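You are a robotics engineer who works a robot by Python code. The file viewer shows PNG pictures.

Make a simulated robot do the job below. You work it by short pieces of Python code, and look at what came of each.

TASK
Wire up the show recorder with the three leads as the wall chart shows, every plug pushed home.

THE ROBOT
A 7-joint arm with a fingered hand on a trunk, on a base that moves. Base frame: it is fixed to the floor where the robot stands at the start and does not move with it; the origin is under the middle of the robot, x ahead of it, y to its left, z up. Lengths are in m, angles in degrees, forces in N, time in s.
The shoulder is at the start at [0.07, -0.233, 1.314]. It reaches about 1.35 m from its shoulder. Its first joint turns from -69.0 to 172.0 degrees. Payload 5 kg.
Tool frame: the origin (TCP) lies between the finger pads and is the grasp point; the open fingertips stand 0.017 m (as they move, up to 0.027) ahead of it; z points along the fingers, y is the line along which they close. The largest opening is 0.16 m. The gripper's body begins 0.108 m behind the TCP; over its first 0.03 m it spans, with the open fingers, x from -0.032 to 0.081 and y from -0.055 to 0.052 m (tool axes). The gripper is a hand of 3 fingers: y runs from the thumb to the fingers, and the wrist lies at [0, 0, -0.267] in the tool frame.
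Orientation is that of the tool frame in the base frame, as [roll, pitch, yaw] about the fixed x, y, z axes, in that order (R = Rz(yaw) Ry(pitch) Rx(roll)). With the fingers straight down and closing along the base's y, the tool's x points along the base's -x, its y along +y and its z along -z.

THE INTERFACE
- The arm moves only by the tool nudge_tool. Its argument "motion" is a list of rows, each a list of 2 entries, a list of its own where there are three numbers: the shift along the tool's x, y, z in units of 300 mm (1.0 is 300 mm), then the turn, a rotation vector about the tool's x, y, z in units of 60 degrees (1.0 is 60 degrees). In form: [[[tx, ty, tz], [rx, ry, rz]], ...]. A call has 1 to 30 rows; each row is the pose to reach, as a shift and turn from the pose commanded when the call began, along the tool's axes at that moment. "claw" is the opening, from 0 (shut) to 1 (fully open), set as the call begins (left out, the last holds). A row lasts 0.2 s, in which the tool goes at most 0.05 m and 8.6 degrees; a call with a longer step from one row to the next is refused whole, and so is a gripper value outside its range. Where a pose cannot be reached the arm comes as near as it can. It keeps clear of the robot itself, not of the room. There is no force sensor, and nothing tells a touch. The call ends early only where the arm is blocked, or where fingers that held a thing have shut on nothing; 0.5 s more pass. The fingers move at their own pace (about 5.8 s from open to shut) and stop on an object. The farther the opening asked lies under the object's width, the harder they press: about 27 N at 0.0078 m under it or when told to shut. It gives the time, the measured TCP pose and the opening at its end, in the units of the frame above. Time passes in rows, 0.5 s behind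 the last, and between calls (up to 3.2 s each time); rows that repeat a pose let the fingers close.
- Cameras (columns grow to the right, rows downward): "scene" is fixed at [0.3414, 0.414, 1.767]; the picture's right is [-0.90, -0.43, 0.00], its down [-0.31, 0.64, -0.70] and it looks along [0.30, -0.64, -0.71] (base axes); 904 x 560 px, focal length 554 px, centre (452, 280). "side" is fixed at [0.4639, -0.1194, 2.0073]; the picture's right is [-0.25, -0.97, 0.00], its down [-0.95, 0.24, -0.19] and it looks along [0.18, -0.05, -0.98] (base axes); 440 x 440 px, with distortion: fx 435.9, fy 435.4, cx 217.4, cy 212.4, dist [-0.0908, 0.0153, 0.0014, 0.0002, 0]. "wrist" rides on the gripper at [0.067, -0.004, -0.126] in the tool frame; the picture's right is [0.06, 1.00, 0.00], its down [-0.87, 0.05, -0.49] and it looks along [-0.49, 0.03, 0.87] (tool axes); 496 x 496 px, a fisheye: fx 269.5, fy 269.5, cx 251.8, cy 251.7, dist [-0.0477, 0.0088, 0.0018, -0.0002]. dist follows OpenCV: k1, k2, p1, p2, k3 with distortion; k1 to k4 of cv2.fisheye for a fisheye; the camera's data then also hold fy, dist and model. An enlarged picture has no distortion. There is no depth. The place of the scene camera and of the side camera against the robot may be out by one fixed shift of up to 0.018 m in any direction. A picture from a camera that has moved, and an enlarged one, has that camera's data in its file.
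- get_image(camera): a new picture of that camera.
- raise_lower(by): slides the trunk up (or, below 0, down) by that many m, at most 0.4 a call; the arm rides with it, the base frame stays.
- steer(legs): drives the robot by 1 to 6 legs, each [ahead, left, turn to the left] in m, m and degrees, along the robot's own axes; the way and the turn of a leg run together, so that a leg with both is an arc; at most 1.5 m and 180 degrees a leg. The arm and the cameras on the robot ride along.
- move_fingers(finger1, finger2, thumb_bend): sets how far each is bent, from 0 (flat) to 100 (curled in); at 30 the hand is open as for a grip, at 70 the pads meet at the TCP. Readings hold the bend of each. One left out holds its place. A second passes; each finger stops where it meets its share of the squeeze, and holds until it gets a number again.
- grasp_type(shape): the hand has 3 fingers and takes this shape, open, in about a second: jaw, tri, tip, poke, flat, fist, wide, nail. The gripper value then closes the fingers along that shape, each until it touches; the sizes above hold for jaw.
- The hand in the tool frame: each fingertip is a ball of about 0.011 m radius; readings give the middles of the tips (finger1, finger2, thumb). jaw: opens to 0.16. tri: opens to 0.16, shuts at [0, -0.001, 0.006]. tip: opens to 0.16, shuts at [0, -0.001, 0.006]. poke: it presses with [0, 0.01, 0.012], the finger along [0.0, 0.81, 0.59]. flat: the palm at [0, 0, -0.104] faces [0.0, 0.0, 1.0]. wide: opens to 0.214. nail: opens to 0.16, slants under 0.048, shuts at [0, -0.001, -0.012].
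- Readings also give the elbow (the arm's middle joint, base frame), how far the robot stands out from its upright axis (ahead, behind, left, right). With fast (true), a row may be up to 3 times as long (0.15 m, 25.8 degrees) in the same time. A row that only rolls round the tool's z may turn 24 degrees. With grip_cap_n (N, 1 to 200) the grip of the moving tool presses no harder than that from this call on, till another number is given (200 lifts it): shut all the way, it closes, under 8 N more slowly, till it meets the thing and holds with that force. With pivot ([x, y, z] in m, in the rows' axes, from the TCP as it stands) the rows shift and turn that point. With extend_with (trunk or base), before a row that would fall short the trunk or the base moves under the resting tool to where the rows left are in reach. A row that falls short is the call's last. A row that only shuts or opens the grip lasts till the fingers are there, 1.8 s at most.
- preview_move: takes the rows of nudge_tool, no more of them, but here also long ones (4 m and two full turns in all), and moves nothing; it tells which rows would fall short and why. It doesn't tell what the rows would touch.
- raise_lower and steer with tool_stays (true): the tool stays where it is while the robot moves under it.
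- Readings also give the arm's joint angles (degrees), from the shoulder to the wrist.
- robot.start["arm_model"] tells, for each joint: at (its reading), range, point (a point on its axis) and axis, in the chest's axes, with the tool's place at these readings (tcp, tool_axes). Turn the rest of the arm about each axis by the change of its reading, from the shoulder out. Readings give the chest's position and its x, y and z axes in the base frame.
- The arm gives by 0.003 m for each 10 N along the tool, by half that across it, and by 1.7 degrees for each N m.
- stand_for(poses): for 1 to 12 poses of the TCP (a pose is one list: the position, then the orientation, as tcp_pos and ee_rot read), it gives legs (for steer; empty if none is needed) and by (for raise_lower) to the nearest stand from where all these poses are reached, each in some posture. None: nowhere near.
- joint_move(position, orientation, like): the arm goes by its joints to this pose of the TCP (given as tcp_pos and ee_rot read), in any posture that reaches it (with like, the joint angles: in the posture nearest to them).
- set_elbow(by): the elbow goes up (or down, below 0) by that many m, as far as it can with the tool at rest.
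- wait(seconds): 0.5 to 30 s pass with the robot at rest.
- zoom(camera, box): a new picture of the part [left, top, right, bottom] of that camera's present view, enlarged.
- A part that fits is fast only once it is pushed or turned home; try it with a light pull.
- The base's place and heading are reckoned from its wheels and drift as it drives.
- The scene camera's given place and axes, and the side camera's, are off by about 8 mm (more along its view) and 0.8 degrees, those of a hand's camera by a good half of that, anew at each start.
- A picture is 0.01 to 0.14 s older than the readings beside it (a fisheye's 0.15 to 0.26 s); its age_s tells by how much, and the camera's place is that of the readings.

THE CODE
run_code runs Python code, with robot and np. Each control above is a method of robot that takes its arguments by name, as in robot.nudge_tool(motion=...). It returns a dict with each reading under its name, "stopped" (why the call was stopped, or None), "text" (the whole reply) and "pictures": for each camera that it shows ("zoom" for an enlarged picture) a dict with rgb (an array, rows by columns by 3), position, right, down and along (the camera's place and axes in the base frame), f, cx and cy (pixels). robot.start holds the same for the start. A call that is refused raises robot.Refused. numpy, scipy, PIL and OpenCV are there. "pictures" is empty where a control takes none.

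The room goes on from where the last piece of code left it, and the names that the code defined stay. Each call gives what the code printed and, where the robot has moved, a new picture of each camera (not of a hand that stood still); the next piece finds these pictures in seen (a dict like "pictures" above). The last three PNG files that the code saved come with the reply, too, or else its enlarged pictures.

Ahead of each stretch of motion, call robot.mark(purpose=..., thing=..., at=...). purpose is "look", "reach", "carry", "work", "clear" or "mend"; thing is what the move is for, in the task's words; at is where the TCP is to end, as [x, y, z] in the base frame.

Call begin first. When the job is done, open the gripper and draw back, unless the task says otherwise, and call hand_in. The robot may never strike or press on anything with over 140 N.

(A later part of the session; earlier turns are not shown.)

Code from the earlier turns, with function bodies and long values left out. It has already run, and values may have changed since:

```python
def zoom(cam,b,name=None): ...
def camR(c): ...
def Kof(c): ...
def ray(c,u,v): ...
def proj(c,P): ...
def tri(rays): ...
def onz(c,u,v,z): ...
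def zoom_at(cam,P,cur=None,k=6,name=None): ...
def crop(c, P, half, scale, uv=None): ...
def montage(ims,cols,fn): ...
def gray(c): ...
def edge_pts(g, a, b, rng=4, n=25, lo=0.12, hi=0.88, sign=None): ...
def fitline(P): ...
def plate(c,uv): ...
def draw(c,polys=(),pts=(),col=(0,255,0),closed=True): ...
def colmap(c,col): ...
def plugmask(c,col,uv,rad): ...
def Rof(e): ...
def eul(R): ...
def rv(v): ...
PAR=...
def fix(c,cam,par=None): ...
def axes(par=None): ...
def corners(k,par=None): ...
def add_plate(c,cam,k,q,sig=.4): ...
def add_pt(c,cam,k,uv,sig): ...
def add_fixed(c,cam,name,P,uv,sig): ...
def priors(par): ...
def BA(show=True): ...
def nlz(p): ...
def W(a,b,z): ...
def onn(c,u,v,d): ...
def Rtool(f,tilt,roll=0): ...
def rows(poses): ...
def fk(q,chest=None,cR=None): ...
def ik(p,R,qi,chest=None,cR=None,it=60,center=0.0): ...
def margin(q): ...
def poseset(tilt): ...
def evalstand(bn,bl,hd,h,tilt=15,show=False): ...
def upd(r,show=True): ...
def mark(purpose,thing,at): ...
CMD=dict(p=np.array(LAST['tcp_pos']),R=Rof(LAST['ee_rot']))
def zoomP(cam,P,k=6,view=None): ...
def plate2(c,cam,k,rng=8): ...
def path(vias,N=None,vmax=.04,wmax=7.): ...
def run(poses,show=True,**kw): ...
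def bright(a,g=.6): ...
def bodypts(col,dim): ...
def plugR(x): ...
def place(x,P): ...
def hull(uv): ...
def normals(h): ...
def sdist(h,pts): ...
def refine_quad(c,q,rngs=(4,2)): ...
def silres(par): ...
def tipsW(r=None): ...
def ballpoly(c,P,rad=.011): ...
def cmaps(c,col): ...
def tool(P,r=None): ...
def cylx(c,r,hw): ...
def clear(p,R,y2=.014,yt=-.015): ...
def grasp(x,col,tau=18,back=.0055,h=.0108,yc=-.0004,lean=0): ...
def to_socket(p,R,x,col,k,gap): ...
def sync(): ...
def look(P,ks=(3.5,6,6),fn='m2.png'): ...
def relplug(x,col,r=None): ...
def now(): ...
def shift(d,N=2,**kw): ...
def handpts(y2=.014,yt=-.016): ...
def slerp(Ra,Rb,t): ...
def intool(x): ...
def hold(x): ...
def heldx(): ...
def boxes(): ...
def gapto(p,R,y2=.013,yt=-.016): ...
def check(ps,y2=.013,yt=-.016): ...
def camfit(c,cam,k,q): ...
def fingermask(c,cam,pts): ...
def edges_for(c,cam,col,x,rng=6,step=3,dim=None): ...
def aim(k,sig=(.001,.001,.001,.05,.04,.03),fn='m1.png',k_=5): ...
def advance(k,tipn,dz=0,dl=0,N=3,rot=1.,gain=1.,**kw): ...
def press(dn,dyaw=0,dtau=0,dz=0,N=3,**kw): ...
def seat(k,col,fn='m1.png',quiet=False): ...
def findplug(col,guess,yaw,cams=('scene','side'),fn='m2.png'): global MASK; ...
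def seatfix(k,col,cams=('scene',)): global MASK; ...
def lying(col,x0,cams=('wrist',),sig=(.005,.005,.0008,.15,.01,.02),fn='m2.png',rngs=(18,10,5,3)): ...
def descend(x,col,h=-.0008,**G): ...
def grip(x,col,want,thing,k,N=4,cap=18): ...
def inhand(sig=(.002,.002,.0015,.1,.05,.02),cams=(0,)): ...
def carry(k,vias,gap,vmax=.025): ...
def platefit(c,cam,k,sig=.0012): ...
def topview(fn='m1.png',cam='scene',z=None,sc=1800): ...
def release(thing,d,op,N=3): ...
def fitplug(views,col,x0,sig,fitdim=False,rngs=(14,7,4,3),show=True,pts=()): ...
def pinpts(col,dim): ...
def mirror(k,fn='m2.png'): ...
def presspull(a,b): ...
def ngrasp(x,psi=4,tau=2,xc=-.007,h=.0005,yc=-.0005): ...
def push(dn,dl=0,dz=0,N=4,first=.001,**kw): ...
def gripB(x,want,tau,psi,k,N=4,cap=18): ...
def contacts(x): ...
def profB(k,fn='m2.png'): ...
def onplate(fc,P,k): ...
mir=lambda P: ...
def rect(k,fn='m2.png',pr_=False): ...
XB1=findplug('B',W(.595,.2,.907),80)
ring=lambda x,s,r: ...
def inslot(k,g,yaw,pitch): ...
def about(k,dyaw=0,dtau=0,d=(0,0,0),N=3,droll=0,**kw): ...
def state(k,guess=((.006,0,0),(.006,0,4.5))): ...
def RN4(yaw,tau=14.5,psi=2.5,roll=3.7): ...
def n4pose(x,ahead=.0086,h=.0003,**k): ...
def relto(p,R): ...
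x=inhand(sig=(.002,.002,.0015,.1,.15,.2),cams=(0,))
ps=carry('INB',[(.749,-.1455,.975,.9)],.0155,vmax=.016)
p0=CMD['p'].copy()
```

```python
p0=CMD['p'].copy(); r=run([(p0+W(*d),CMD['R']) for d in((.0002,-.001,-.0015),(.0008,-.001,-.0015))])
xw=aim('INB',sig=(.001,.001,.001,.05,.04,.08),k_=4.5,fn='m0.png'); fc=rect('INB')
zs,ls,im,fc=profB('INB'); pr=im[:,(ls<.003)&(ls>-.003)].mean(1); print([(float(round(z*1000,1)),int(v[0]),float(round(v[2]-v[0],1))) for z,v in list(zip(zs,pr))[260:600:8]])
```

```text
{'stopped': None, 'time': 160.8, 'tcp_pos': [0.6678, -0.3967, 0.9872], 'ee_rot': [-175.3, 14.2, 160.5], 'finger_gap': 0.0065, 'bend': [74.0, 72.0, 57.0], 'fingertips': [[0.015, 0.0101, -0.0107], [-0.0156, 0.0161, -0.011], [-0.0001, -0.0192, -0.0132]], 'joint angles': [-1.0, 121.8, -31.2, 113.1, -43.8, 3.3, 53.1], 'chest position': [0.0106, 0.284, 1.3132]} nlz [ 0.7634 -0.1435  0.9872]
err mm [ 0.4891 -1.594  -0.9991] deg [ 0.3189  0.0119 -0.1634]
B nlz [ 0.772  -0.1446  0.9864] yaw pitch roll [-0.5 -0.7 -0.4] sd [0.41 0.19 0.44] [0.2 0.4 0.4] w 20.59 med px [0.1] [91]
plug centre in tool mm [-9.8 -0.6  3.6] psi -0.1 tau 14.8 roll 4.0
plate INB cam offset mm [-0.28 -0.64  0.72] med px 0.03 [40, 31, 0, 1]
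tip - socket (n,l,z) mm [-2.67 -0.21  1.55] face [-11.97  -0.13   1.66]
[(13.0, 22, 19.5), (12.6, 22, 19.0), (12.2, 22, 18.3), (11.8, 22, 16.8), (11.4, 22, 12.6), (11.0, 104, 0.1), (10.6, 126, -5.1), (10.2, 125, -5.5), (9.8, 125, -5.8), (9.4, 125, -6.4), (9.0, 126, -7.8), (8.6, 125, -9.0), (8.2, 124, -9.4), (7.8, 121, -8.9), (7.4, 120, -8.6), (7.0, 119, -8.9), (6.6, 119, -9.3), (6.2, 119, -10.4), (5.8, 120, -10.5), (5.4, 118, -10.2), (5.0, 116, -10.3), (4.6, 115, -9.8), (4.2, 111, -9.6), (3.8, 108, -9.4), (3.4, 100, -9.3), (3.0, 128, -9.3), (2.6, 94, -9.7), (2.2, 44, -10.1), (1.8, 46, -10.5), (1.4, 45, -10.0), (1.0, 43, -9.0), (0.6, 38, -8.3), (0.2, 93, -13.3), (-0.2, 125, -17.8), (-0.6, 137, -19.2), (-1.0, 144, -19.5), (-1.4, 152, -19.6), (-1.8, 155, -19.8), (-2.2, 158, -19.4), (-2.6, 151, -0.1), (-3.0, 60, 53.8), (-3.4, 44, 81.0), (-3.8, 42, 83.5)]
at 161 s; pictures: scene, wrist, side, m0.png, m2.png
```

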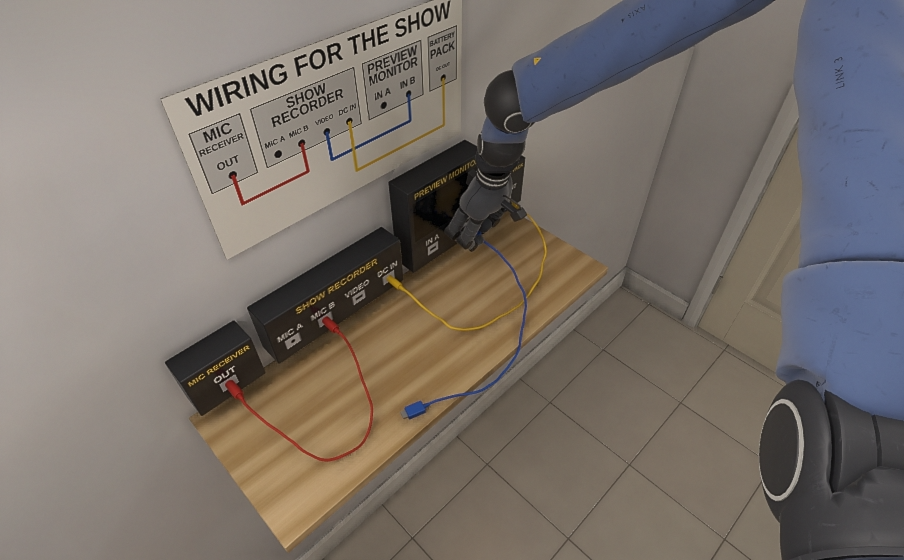

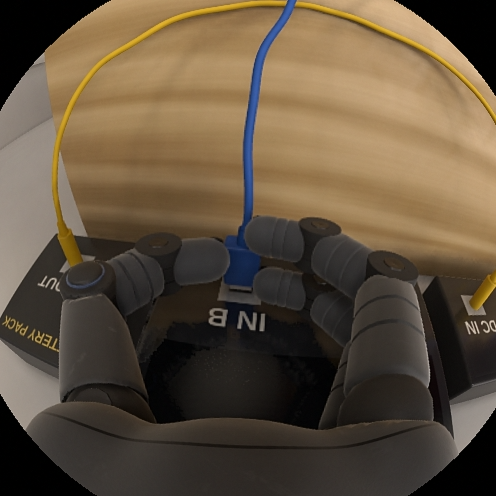

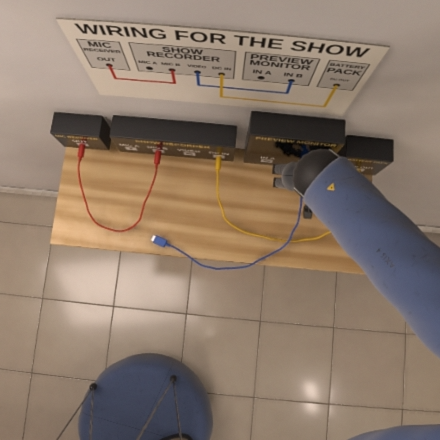

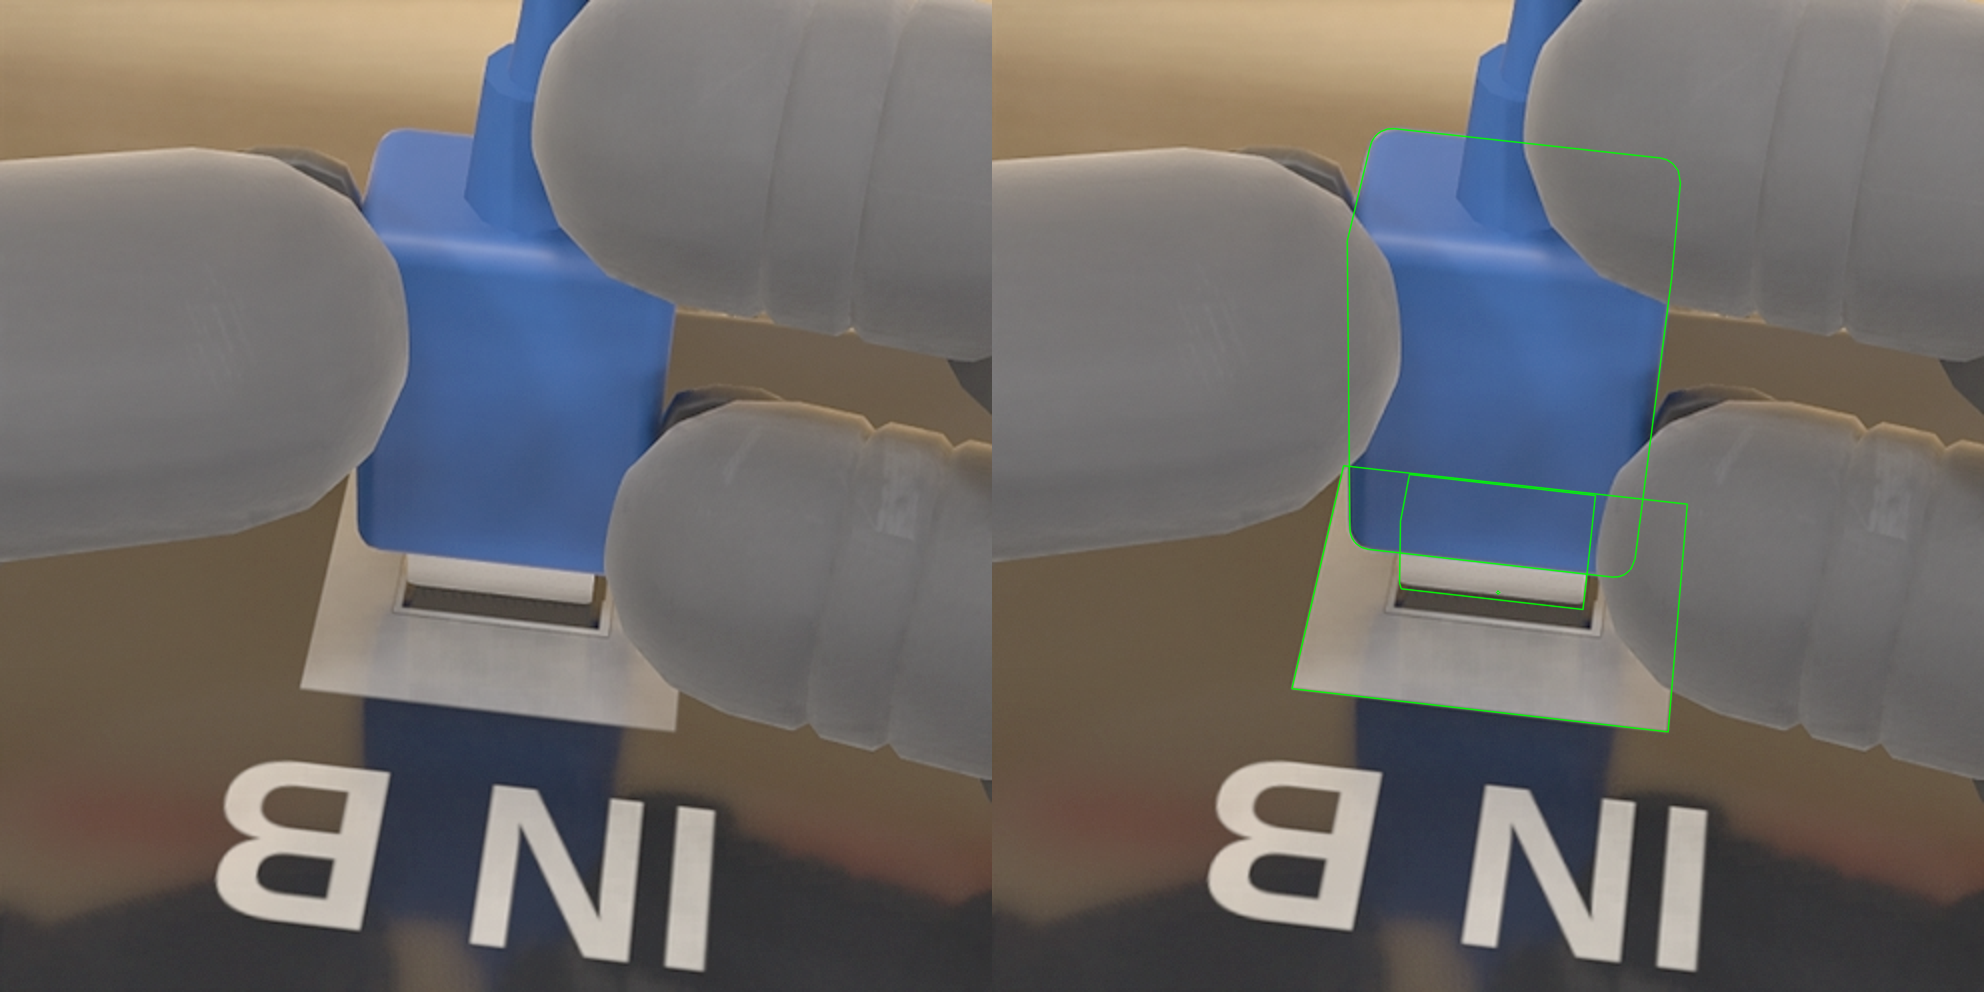

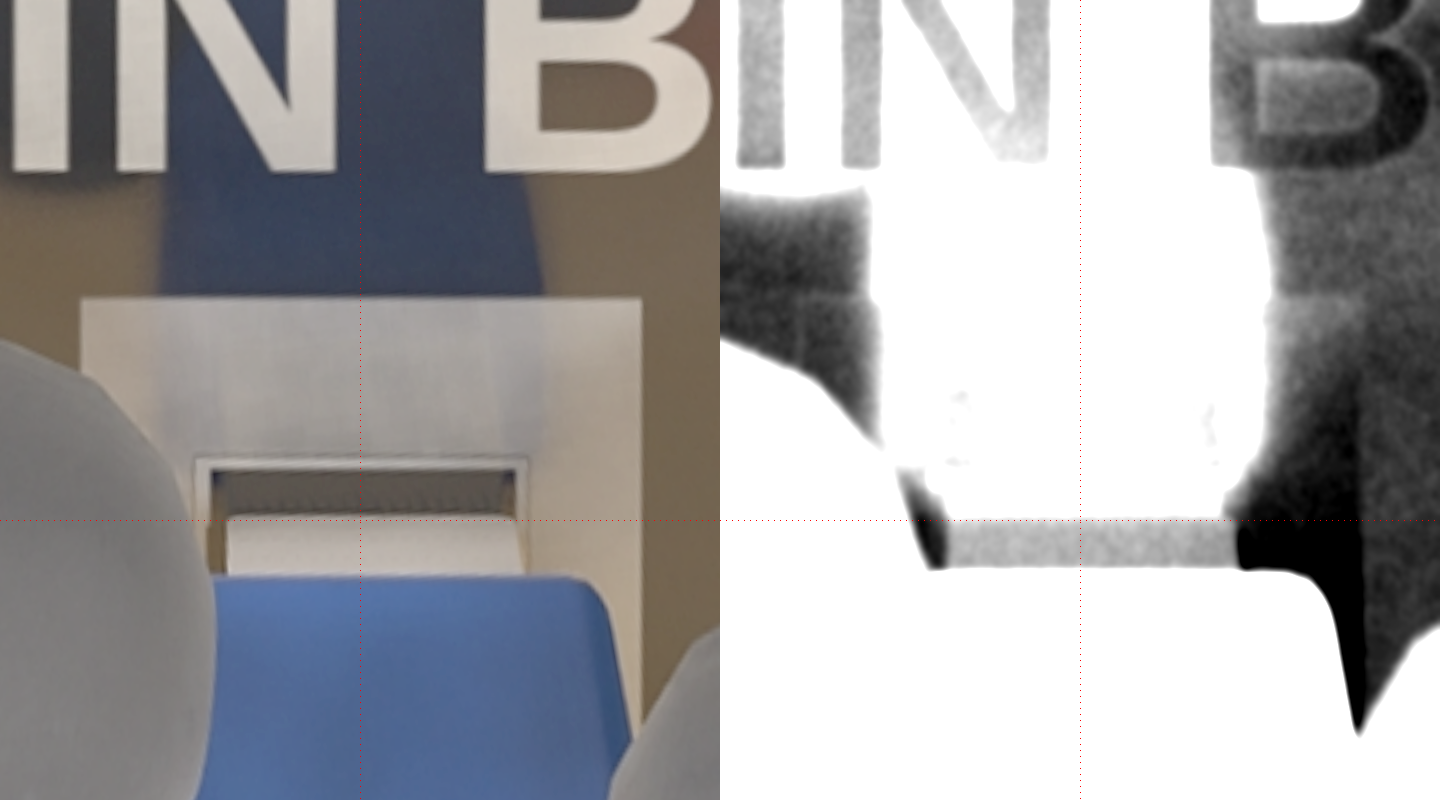

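```python
r=push(.009,dl=.0002,dz=.0003,N=4,first=.002)
state('INB',guess=((.003,0,0),))
```

```text
{'stopped': None, 'time': 162.1, 'tcp_pos': [0.6736, -0.398, 0.9862], 'ee_rot': [-175.5, 14.2, 160.5], 'finger_gap': 0.0063, 'bend': [74.0, 72.0, 57.0], 'fingertips': [[0.015, 0.0101, -0.0107], [-0.0156, 0.0161, -0.011], [-0.001, -0.0188, -0.0119]], 'joint angles': [-2.0, 121.4, -30.0, 111.9, -44.3, 3.9, 52.8], 'chest position': [0.0099, 0.2847, 1.3141]} nlz [ 0.7693 -0.1427  0.9862]
err mm [-2.6169 -1.0249 -2.2991] deg [ 0.5017 -0.0525 -0.1141]
plate INB cam offset mm [-0.29 -0.22 -0.34] med px 0.05 [35, 16, 0, 0]
tcp [ 0.7687 -0.1443  0.9879] cmd [ 0.7719 -0.1417  0.9885]
front edge on plate: z 1.18 slope deg -0.3
at 162 s; pictures: scene, wrist, side, m1.png, m2.png
```

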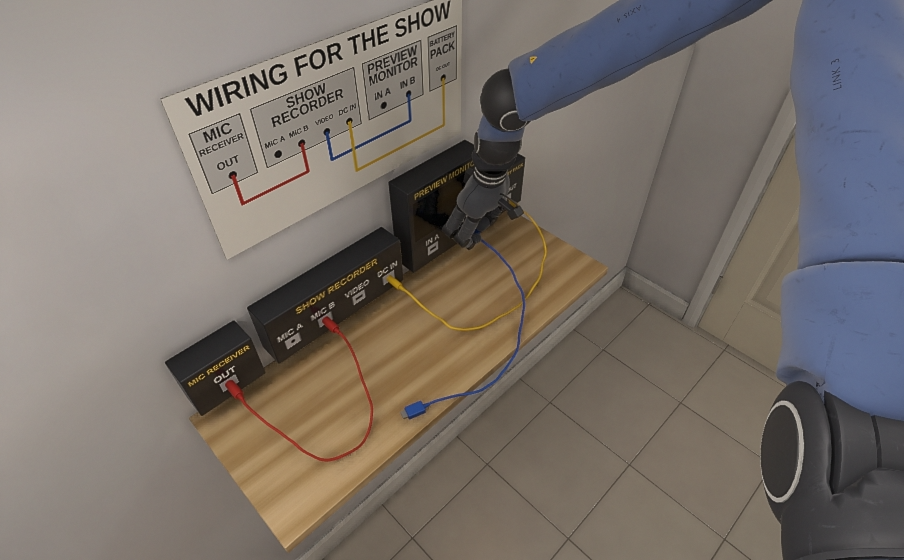

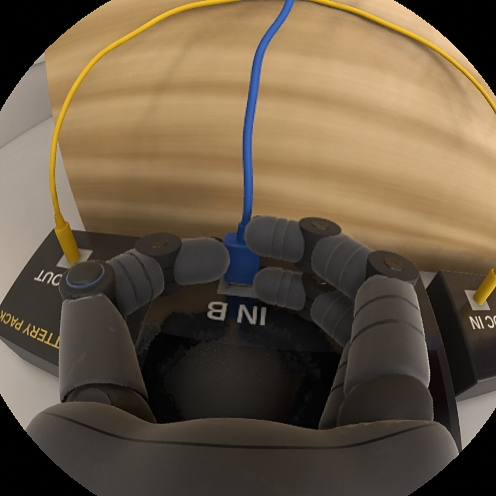

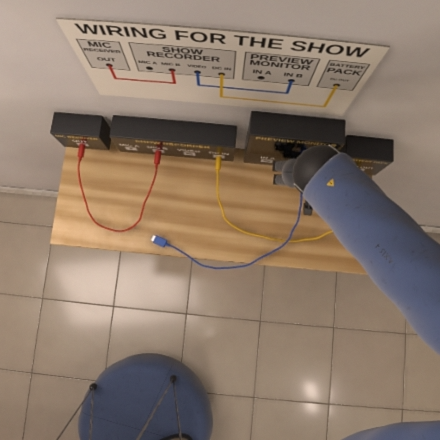

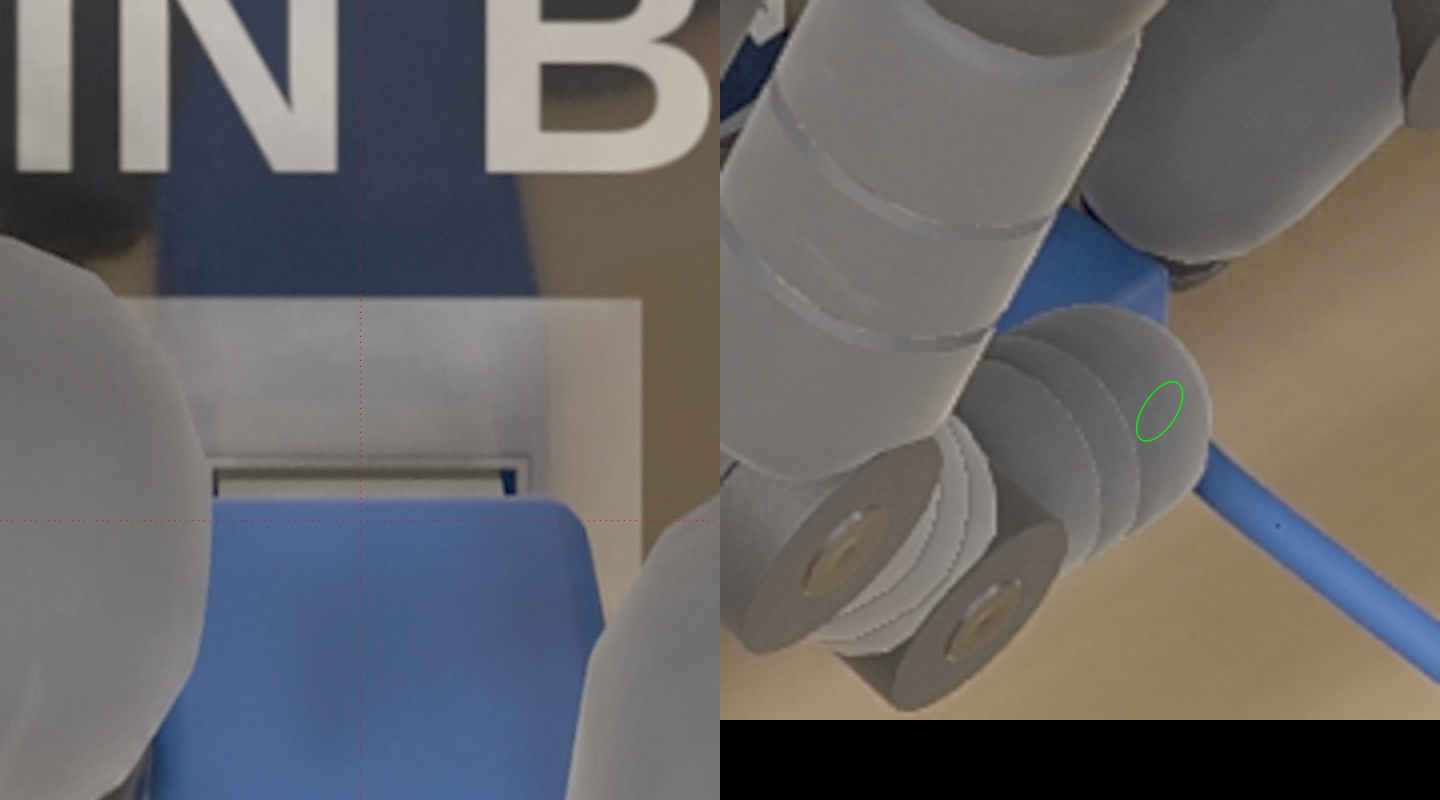

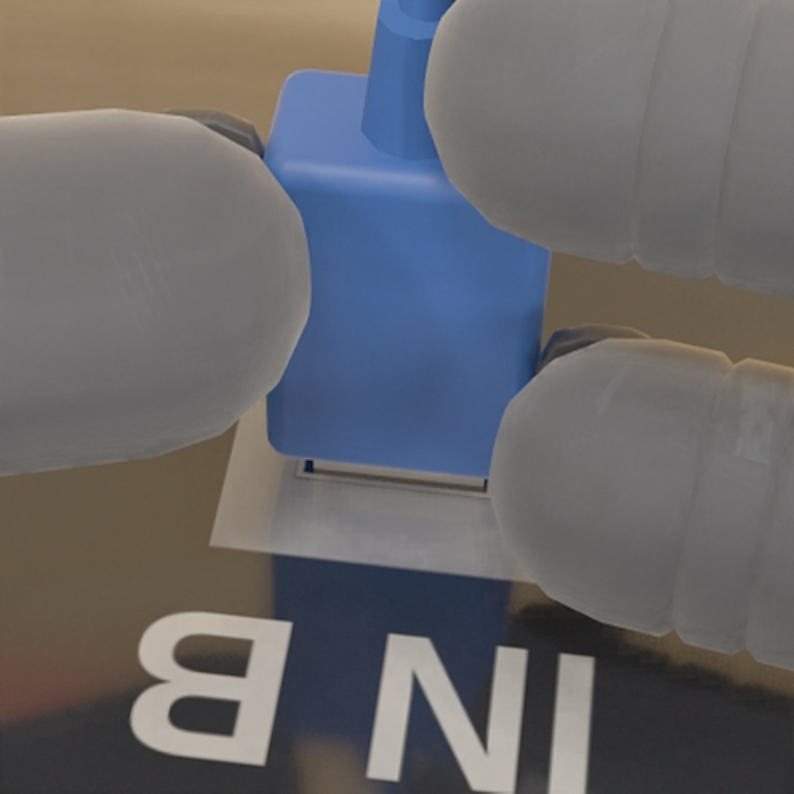

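```python
r=push(.005,N=4,first=0)
state('INB',guess=((.003,0,0),))
```

```text
{'stopped': None, 'time': 163.2, 'tcp_pos': [0.6786, -0.3992, 0.9869], 'ee_rot': [-175.5, 14.3, 160.5], 'finger_gap': 0.0063, 'bend': [74.0, 72.0, 57.0], 'fingertips': [[0.015, 0.0101, -0.0107], [-0.0156, 0.0161, -0.011], [-0.001, -0.0188, -0.0119]], 'joint angles': [-2.6, 121.2, -29.3, 111.3, -44.5, 4.1, 52.7], 'chest position': [0.0097, 0.2847, 1.3141]} nlz [ 0.7744 -0.1421  0.9869]
err mm [-2.5087 -0.4365 -1.5991] deg [ 0.4685 -0.1468 -0.1137]
plate INB cam offset mm [-0.25 -0.3  -0.06] med px 0.1 [33, 5, 1, 2]
tcp [ 0.7732 -0.1436  0.9884] cmd [ 0.7769 -0.1417  0.9885]
front edge on plate: z 5.15 slope deg -5.2
at 163 s; pictures: scene, wrist, side, m1.png, m2.png
```

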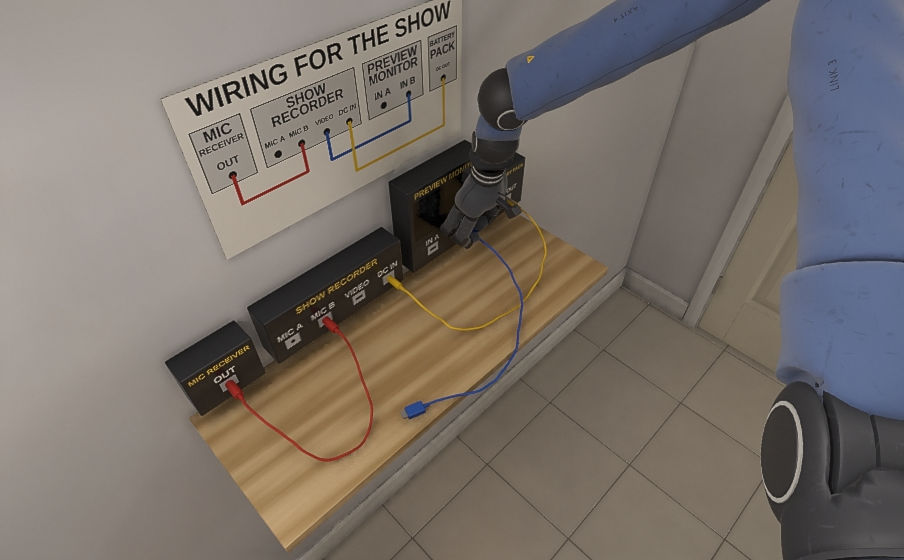

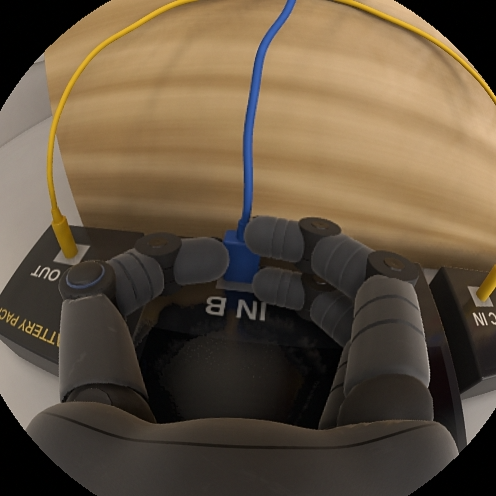

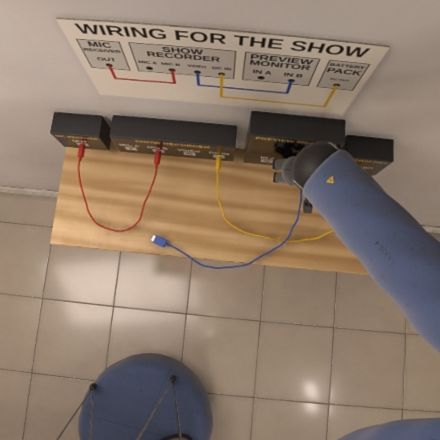

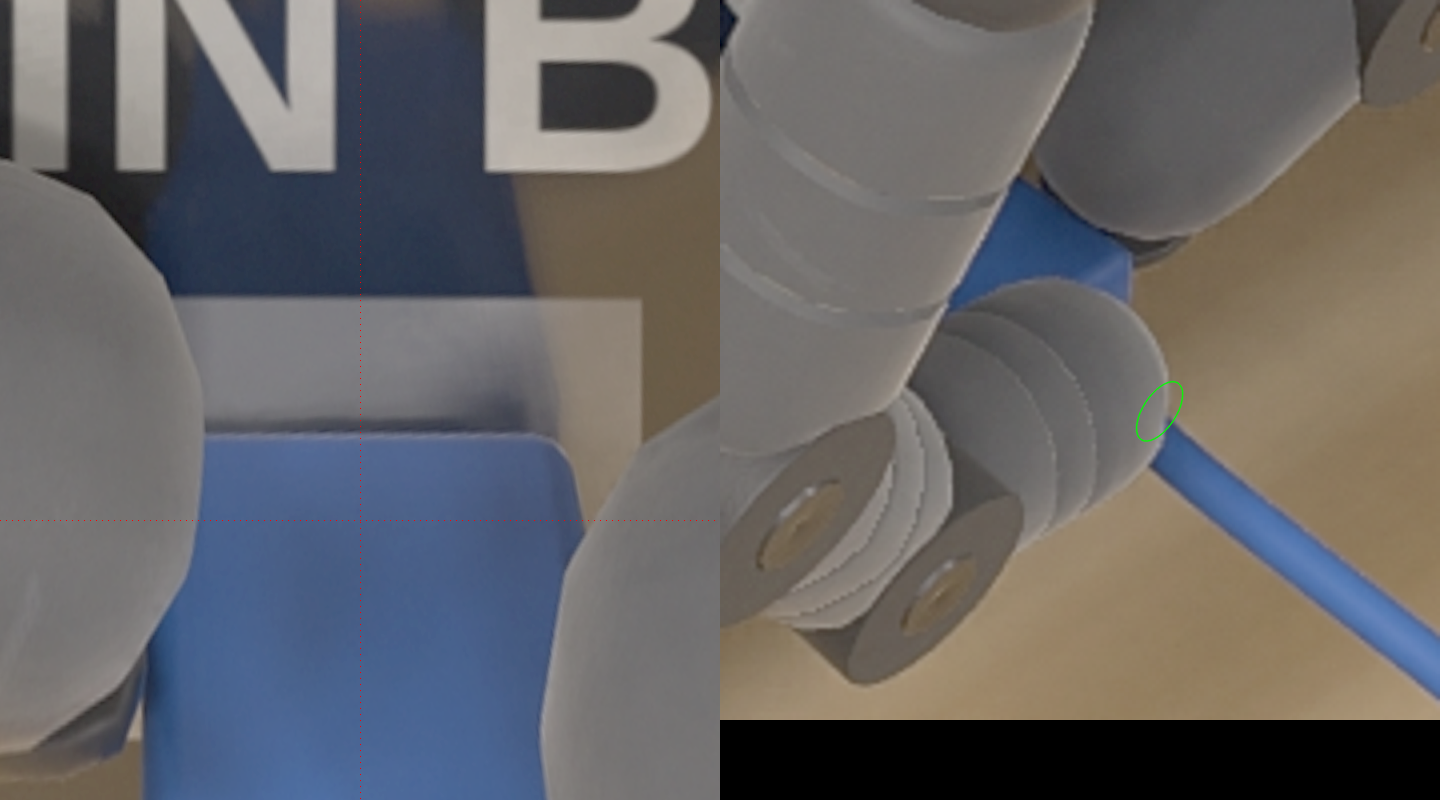

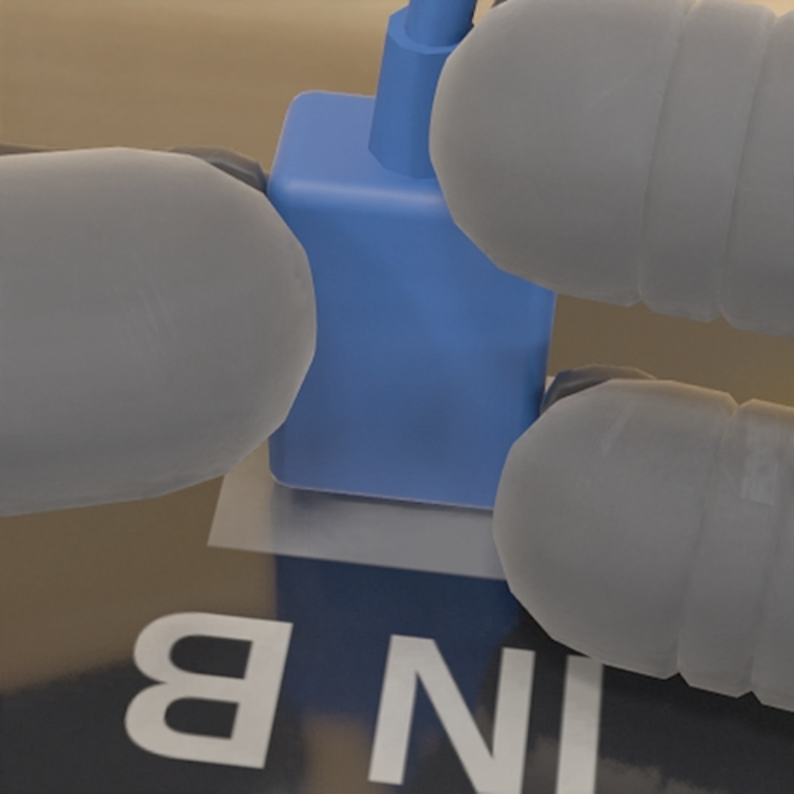

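```python
r=push(.0042,N=3,first=0)
state('INB',guess=((.0,0,0),))
```

```text
{'stopped': None, 'time': 164.1, 'tcp_pos': [0.6795, -0.3999, 0.9876], 'ee_rot': [-175.2, 14.0, 160.5], 'finger_gap': 0.0066, 'bend': [75.0, 72.0, 57.0], 'fingertips': [[0.0145, 0.0103, -0.0123], [-0.0156, 0.0161, -0.011], [0.0003, -0.0198, -0.0115]], 'joint angles': [-3.0, 121.0, -28.8, 110.9, -44.8, 4.4, 52.5], 'chest position': [0.0081, 0.2855, 1.313]} nlz [ 0.7755 -0.1425  0.9876]
err mm [-5.6232 -0.7852 -0.8991] deg [ 0.2939  0.2327 -0.1883]
plate INB cam offset mm [-0.26 -0.45  1.09] med px 0.08 [10, 8, 2, 5]
tcp [ 0.7735 -0.1435  0.9897] cmd [ 0.7811 -0.1417  0.9885]
front edge on plate: z 5.83 slope deg -4.8
at 164 s; pictures: scene, wrist, side, m1.png, m2.png
```

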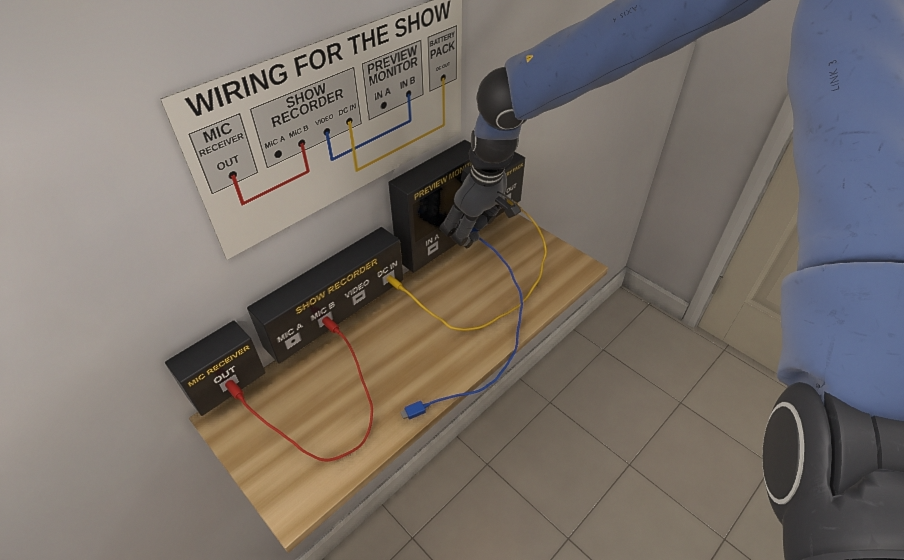

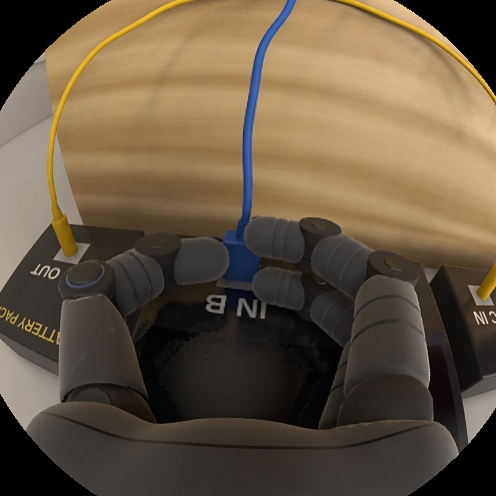

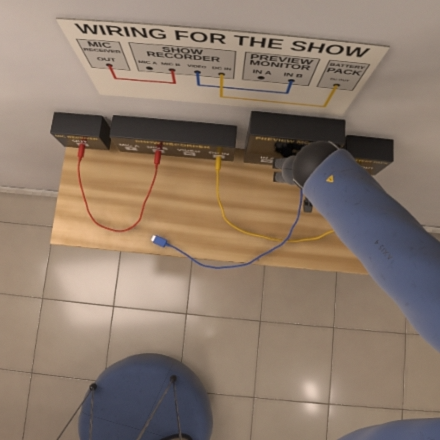

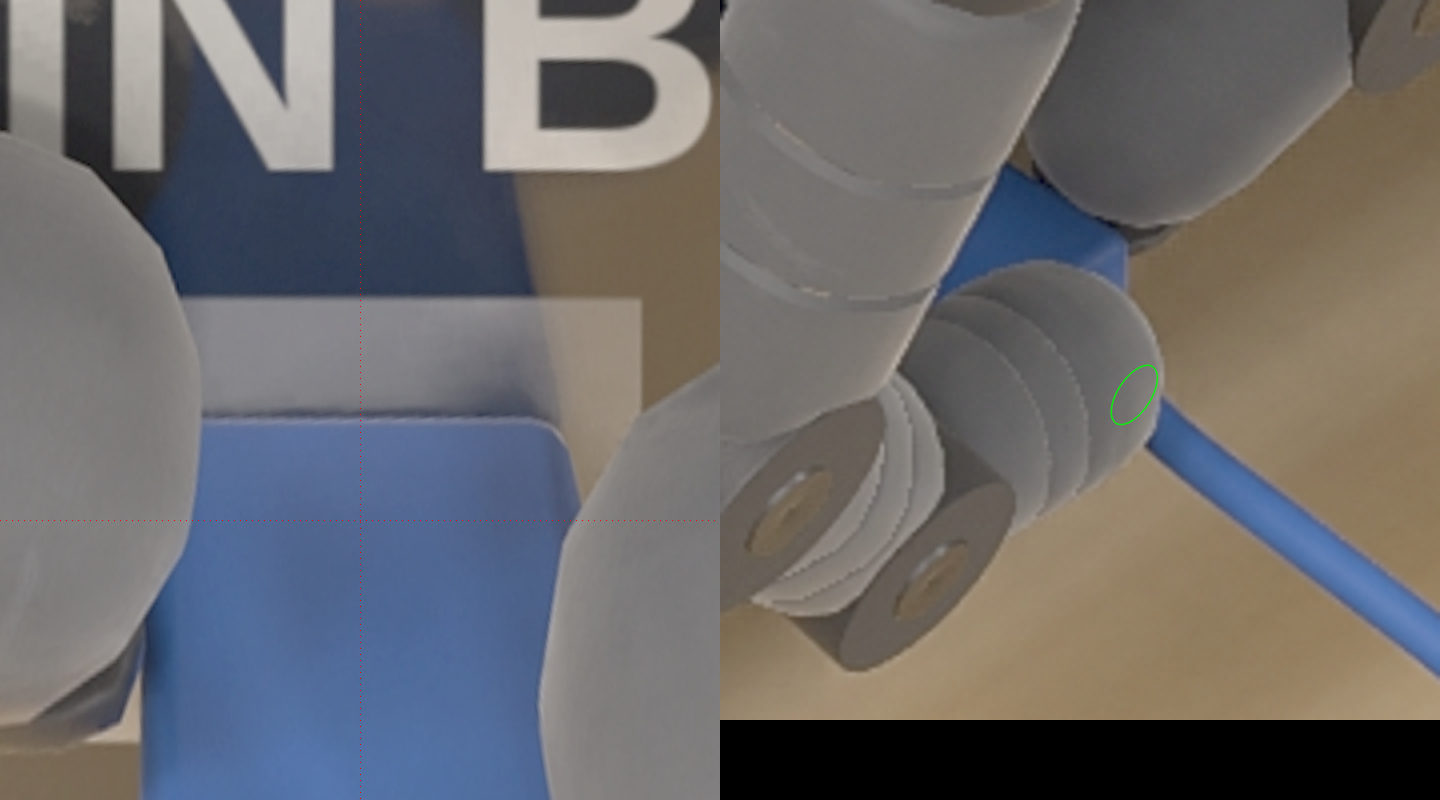

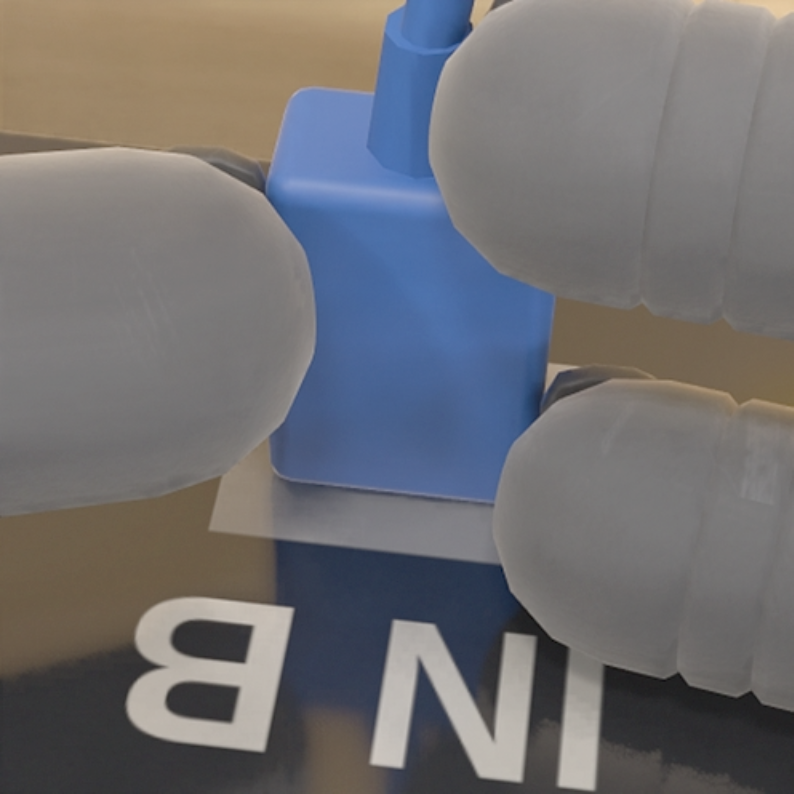

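```python
p0=CMD['p'].copy(); r=run([(p0+W(*d),CMD['R']) for d in((0,0,-.001),(.0003,0,-.002),(-.0025,0,-.0018),(-.006,0,-.0012),(-.009,0,-.001))])
state('INB',guess=((.0,0,0),))
```

```text
{'stopped': None, 'time': 165.6, 'tcp_pos': [0.6786, -0.4002, 0.9861], 'ee_rot': [-175.3, 14.5, 160.5], 'finger_gap': 0.0052, 'bend': [77.0, 72.0, 58.0], 'fingertips': [[0.0151, 0.0034, -0.0155], [-0.0153, 0.0168, -0.0115], [0.0001, -0.019, -0.0119]], 'joint angles': [-2.0, 121.2, -29.8, 111.7, -44.4, 3.7, 52.7], 'chest position': [0.011, 0.2833, 1.3133]} nlz [ 0.7747 -0.1431  0.9861]
err mm [ 2.6344 -1.3758 -1.3991] deg [ 0.2191 -0.2711 -0.1626]
plate INB cam offset mm [-0.28  0.86  0.49] med px 0.09 [35, 8, 1, 3]
tcp [ 0.7735 -0.1436  0.988 ] cmd [ 0.7721 -0.1417  0.9875]
front edge on plate: z 5.05 slope deg -5.5
at 166 s; pictures: scene, wrist, side, m1.png, m2.png
```

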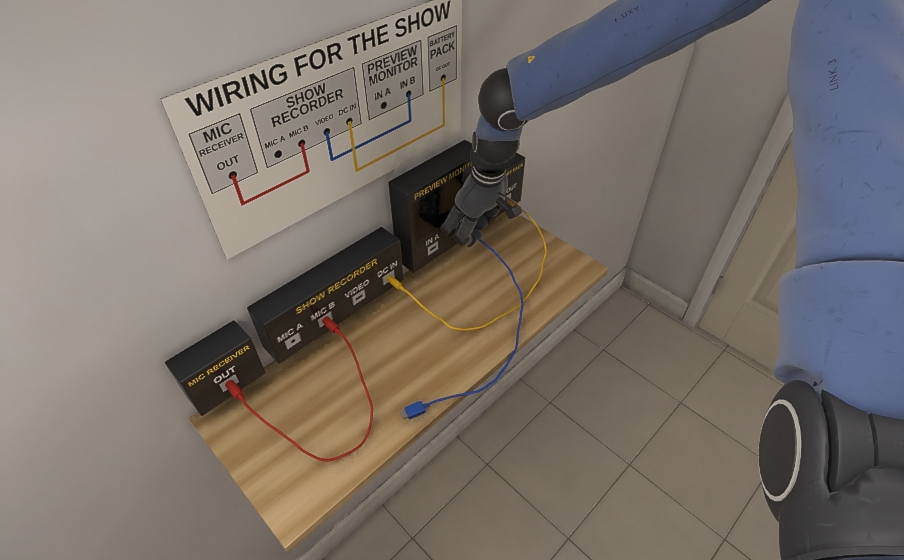

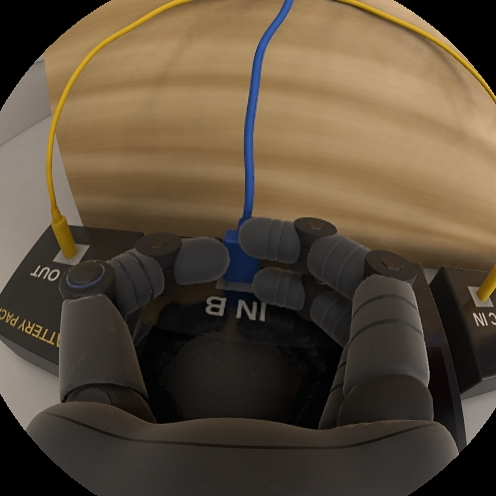

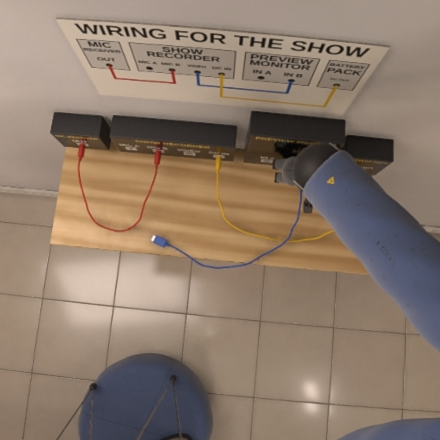

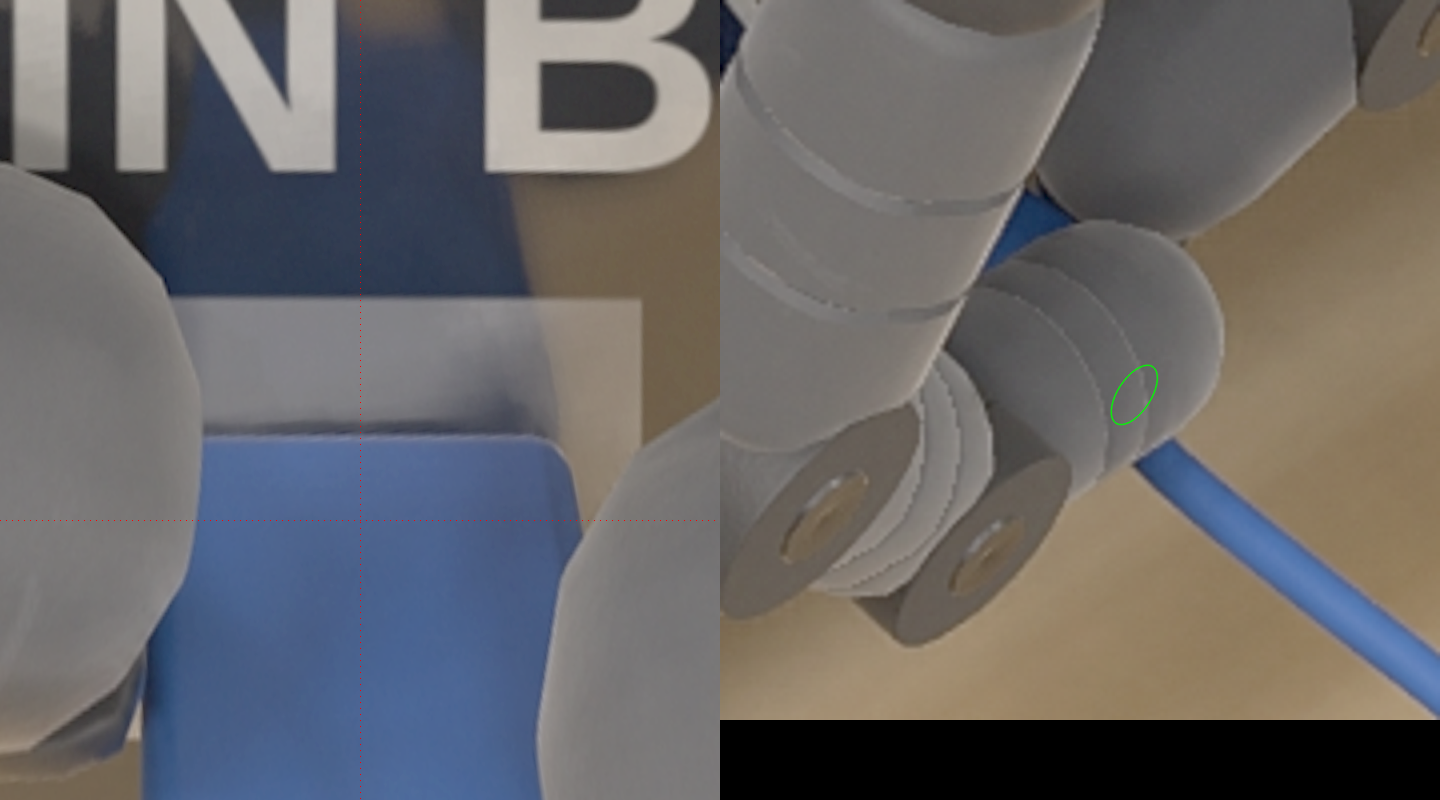

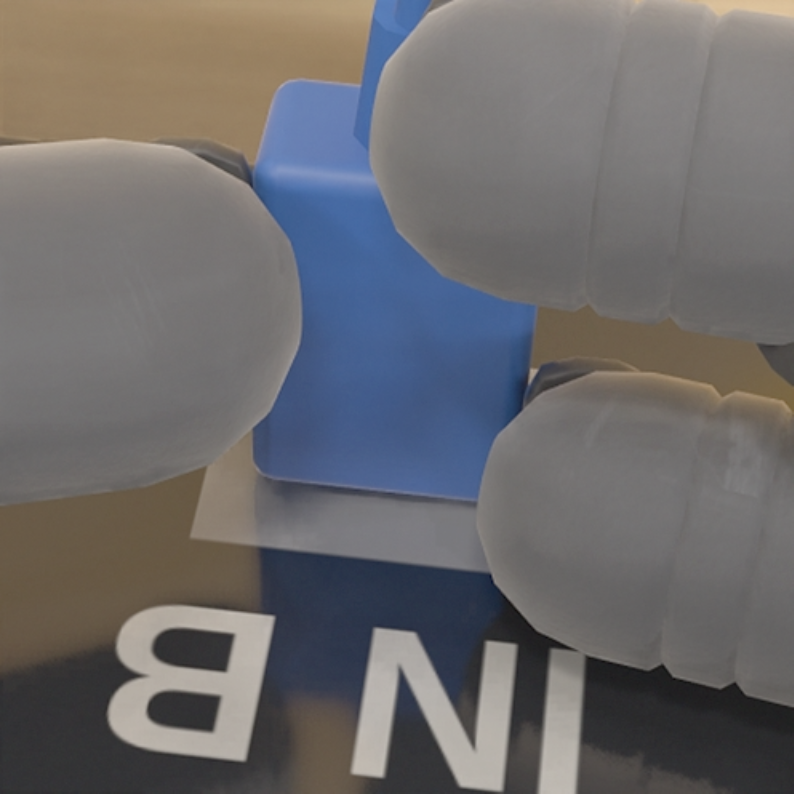

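```python
r=release('blue lead plug',(.001,0,0),.031,N=5)
XB1=findplug('B',XB1[:3],77); now(); sync()
p,R=n4pose(XB1); q=nlz(CMD['p'])
ps=path([(W(q[0]-.012,q[1],q[2]+.028),CMD['R']),(W(.69,-.06,1.02),slerp(CMD['R'],R,.3)),(W(.60,.16,.96),slerp(CMD['R'],R,.95)),(p+[0,0,.02],R)],vmax=.036); check(ps)
for p_,R_ in ps: print(np.round(nlz(p_),3),gapto(p_,R_,.027,-.028))
state('INB',guess=((.0,0,0),))
```

```text
{'stopped': None, 'time': 166.9, 'tcp_pos': [0.6775, -0.3999, 0.9858], 'ee_rot': [-175.3, 14.4, 160.5], 'finger_gap': 0.0304, 'bend': [68.0, 67.0, 52.0], 'fingertips': [[0.015, 0.0255, -0.0121], [-0.0154, 0.026, -0.0119], [-0.0001, -0.0284, -0.0144]], 'joint angles': [-2.0, 121.2, -29.8, 111.7, -44.5, 3.8, 52.6], 'chest position': [0.0106, 0.2837, 1.3133]} nlz [ 0.7736 -0.1432  0.9858]
err mm [ 0.4982 -1.4714 -1.6991] deg [ 0.2524 -0.1768 -0.1628]
B nlz [0.5878 0.1898 0.907 ] yaw pitch roll [71.  -0.2 -0.7] sd [0.06 0.07 0.14] [0.4 0.8 0.8] w 20.64 med px [0.15, 0.11] [115, 75]
23 rows; min gap (4.8, 'f2d', 0) every row is in reach
[ 0.771 -0.143  0.994] (4.7, 'f2d')
[ 0.769 -0.143  1.001] (6.6, 'f2d')
[ 0.766 -0.143  1.008] (9.3, 'f2d')
[ 0.762 -0.143  1.014] (13.2, 'f2d')
[ 0.757 -0.142  1.016] (19.0, 'f2d')
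[ 0.748 -0.136  1.017] (29.7, 'f2d')
[ 0.735 -0.122  1.019] (45.6, 'f2tip')
[ 0.719 -0.102  1.019] (59.0, 'thd')
[ 0.701 -0.078  1.02 ] (69.2, 'thm')
[ 0.686 -0.053  1.02 ] (76.8, 'thm')
[ 0.671 -0.024  1.017] (83.0, 'thm')
[0.657 0.011 1.012] (88.7, 'thm')
[0.644 0.047 1.004] (94.3, 'thm')
[0.632 0.081 0.994] (100.2, 'thm')
[0.621 0.111 0.984] (106.3, 'thm')
[0.612 0.134 0.975] (112.3, 'thm')
[0.605 0.151 0.966] (117.8, 'thm')
[0.599 0.161 0.959] (122.7, 'thm')
[0.595 0.168 0.951] (126.5, 'thm')
[0.592 0.173 0.944] (129.3, 'thm')
[0.589 0.177 0.938] (131.6, 'thm')
[0.587 0.179 0.932] (133.5, 'thm')
[0.585 0.182 0.927] (135.1, 'thm')
plate INB cam offset mm [-0.16 -1.07  0.89] med px 0.09 [40, 40, 40, 40]
tcp [ 0.7724 -0.1439  0.9884] cmd [ 0.7725 -0.1429  0.9875]
front edge on plate: z 4.83 slope deg -1.0
at 167 s; pictures: scene, wrist, side, m1.png, m2.png
```

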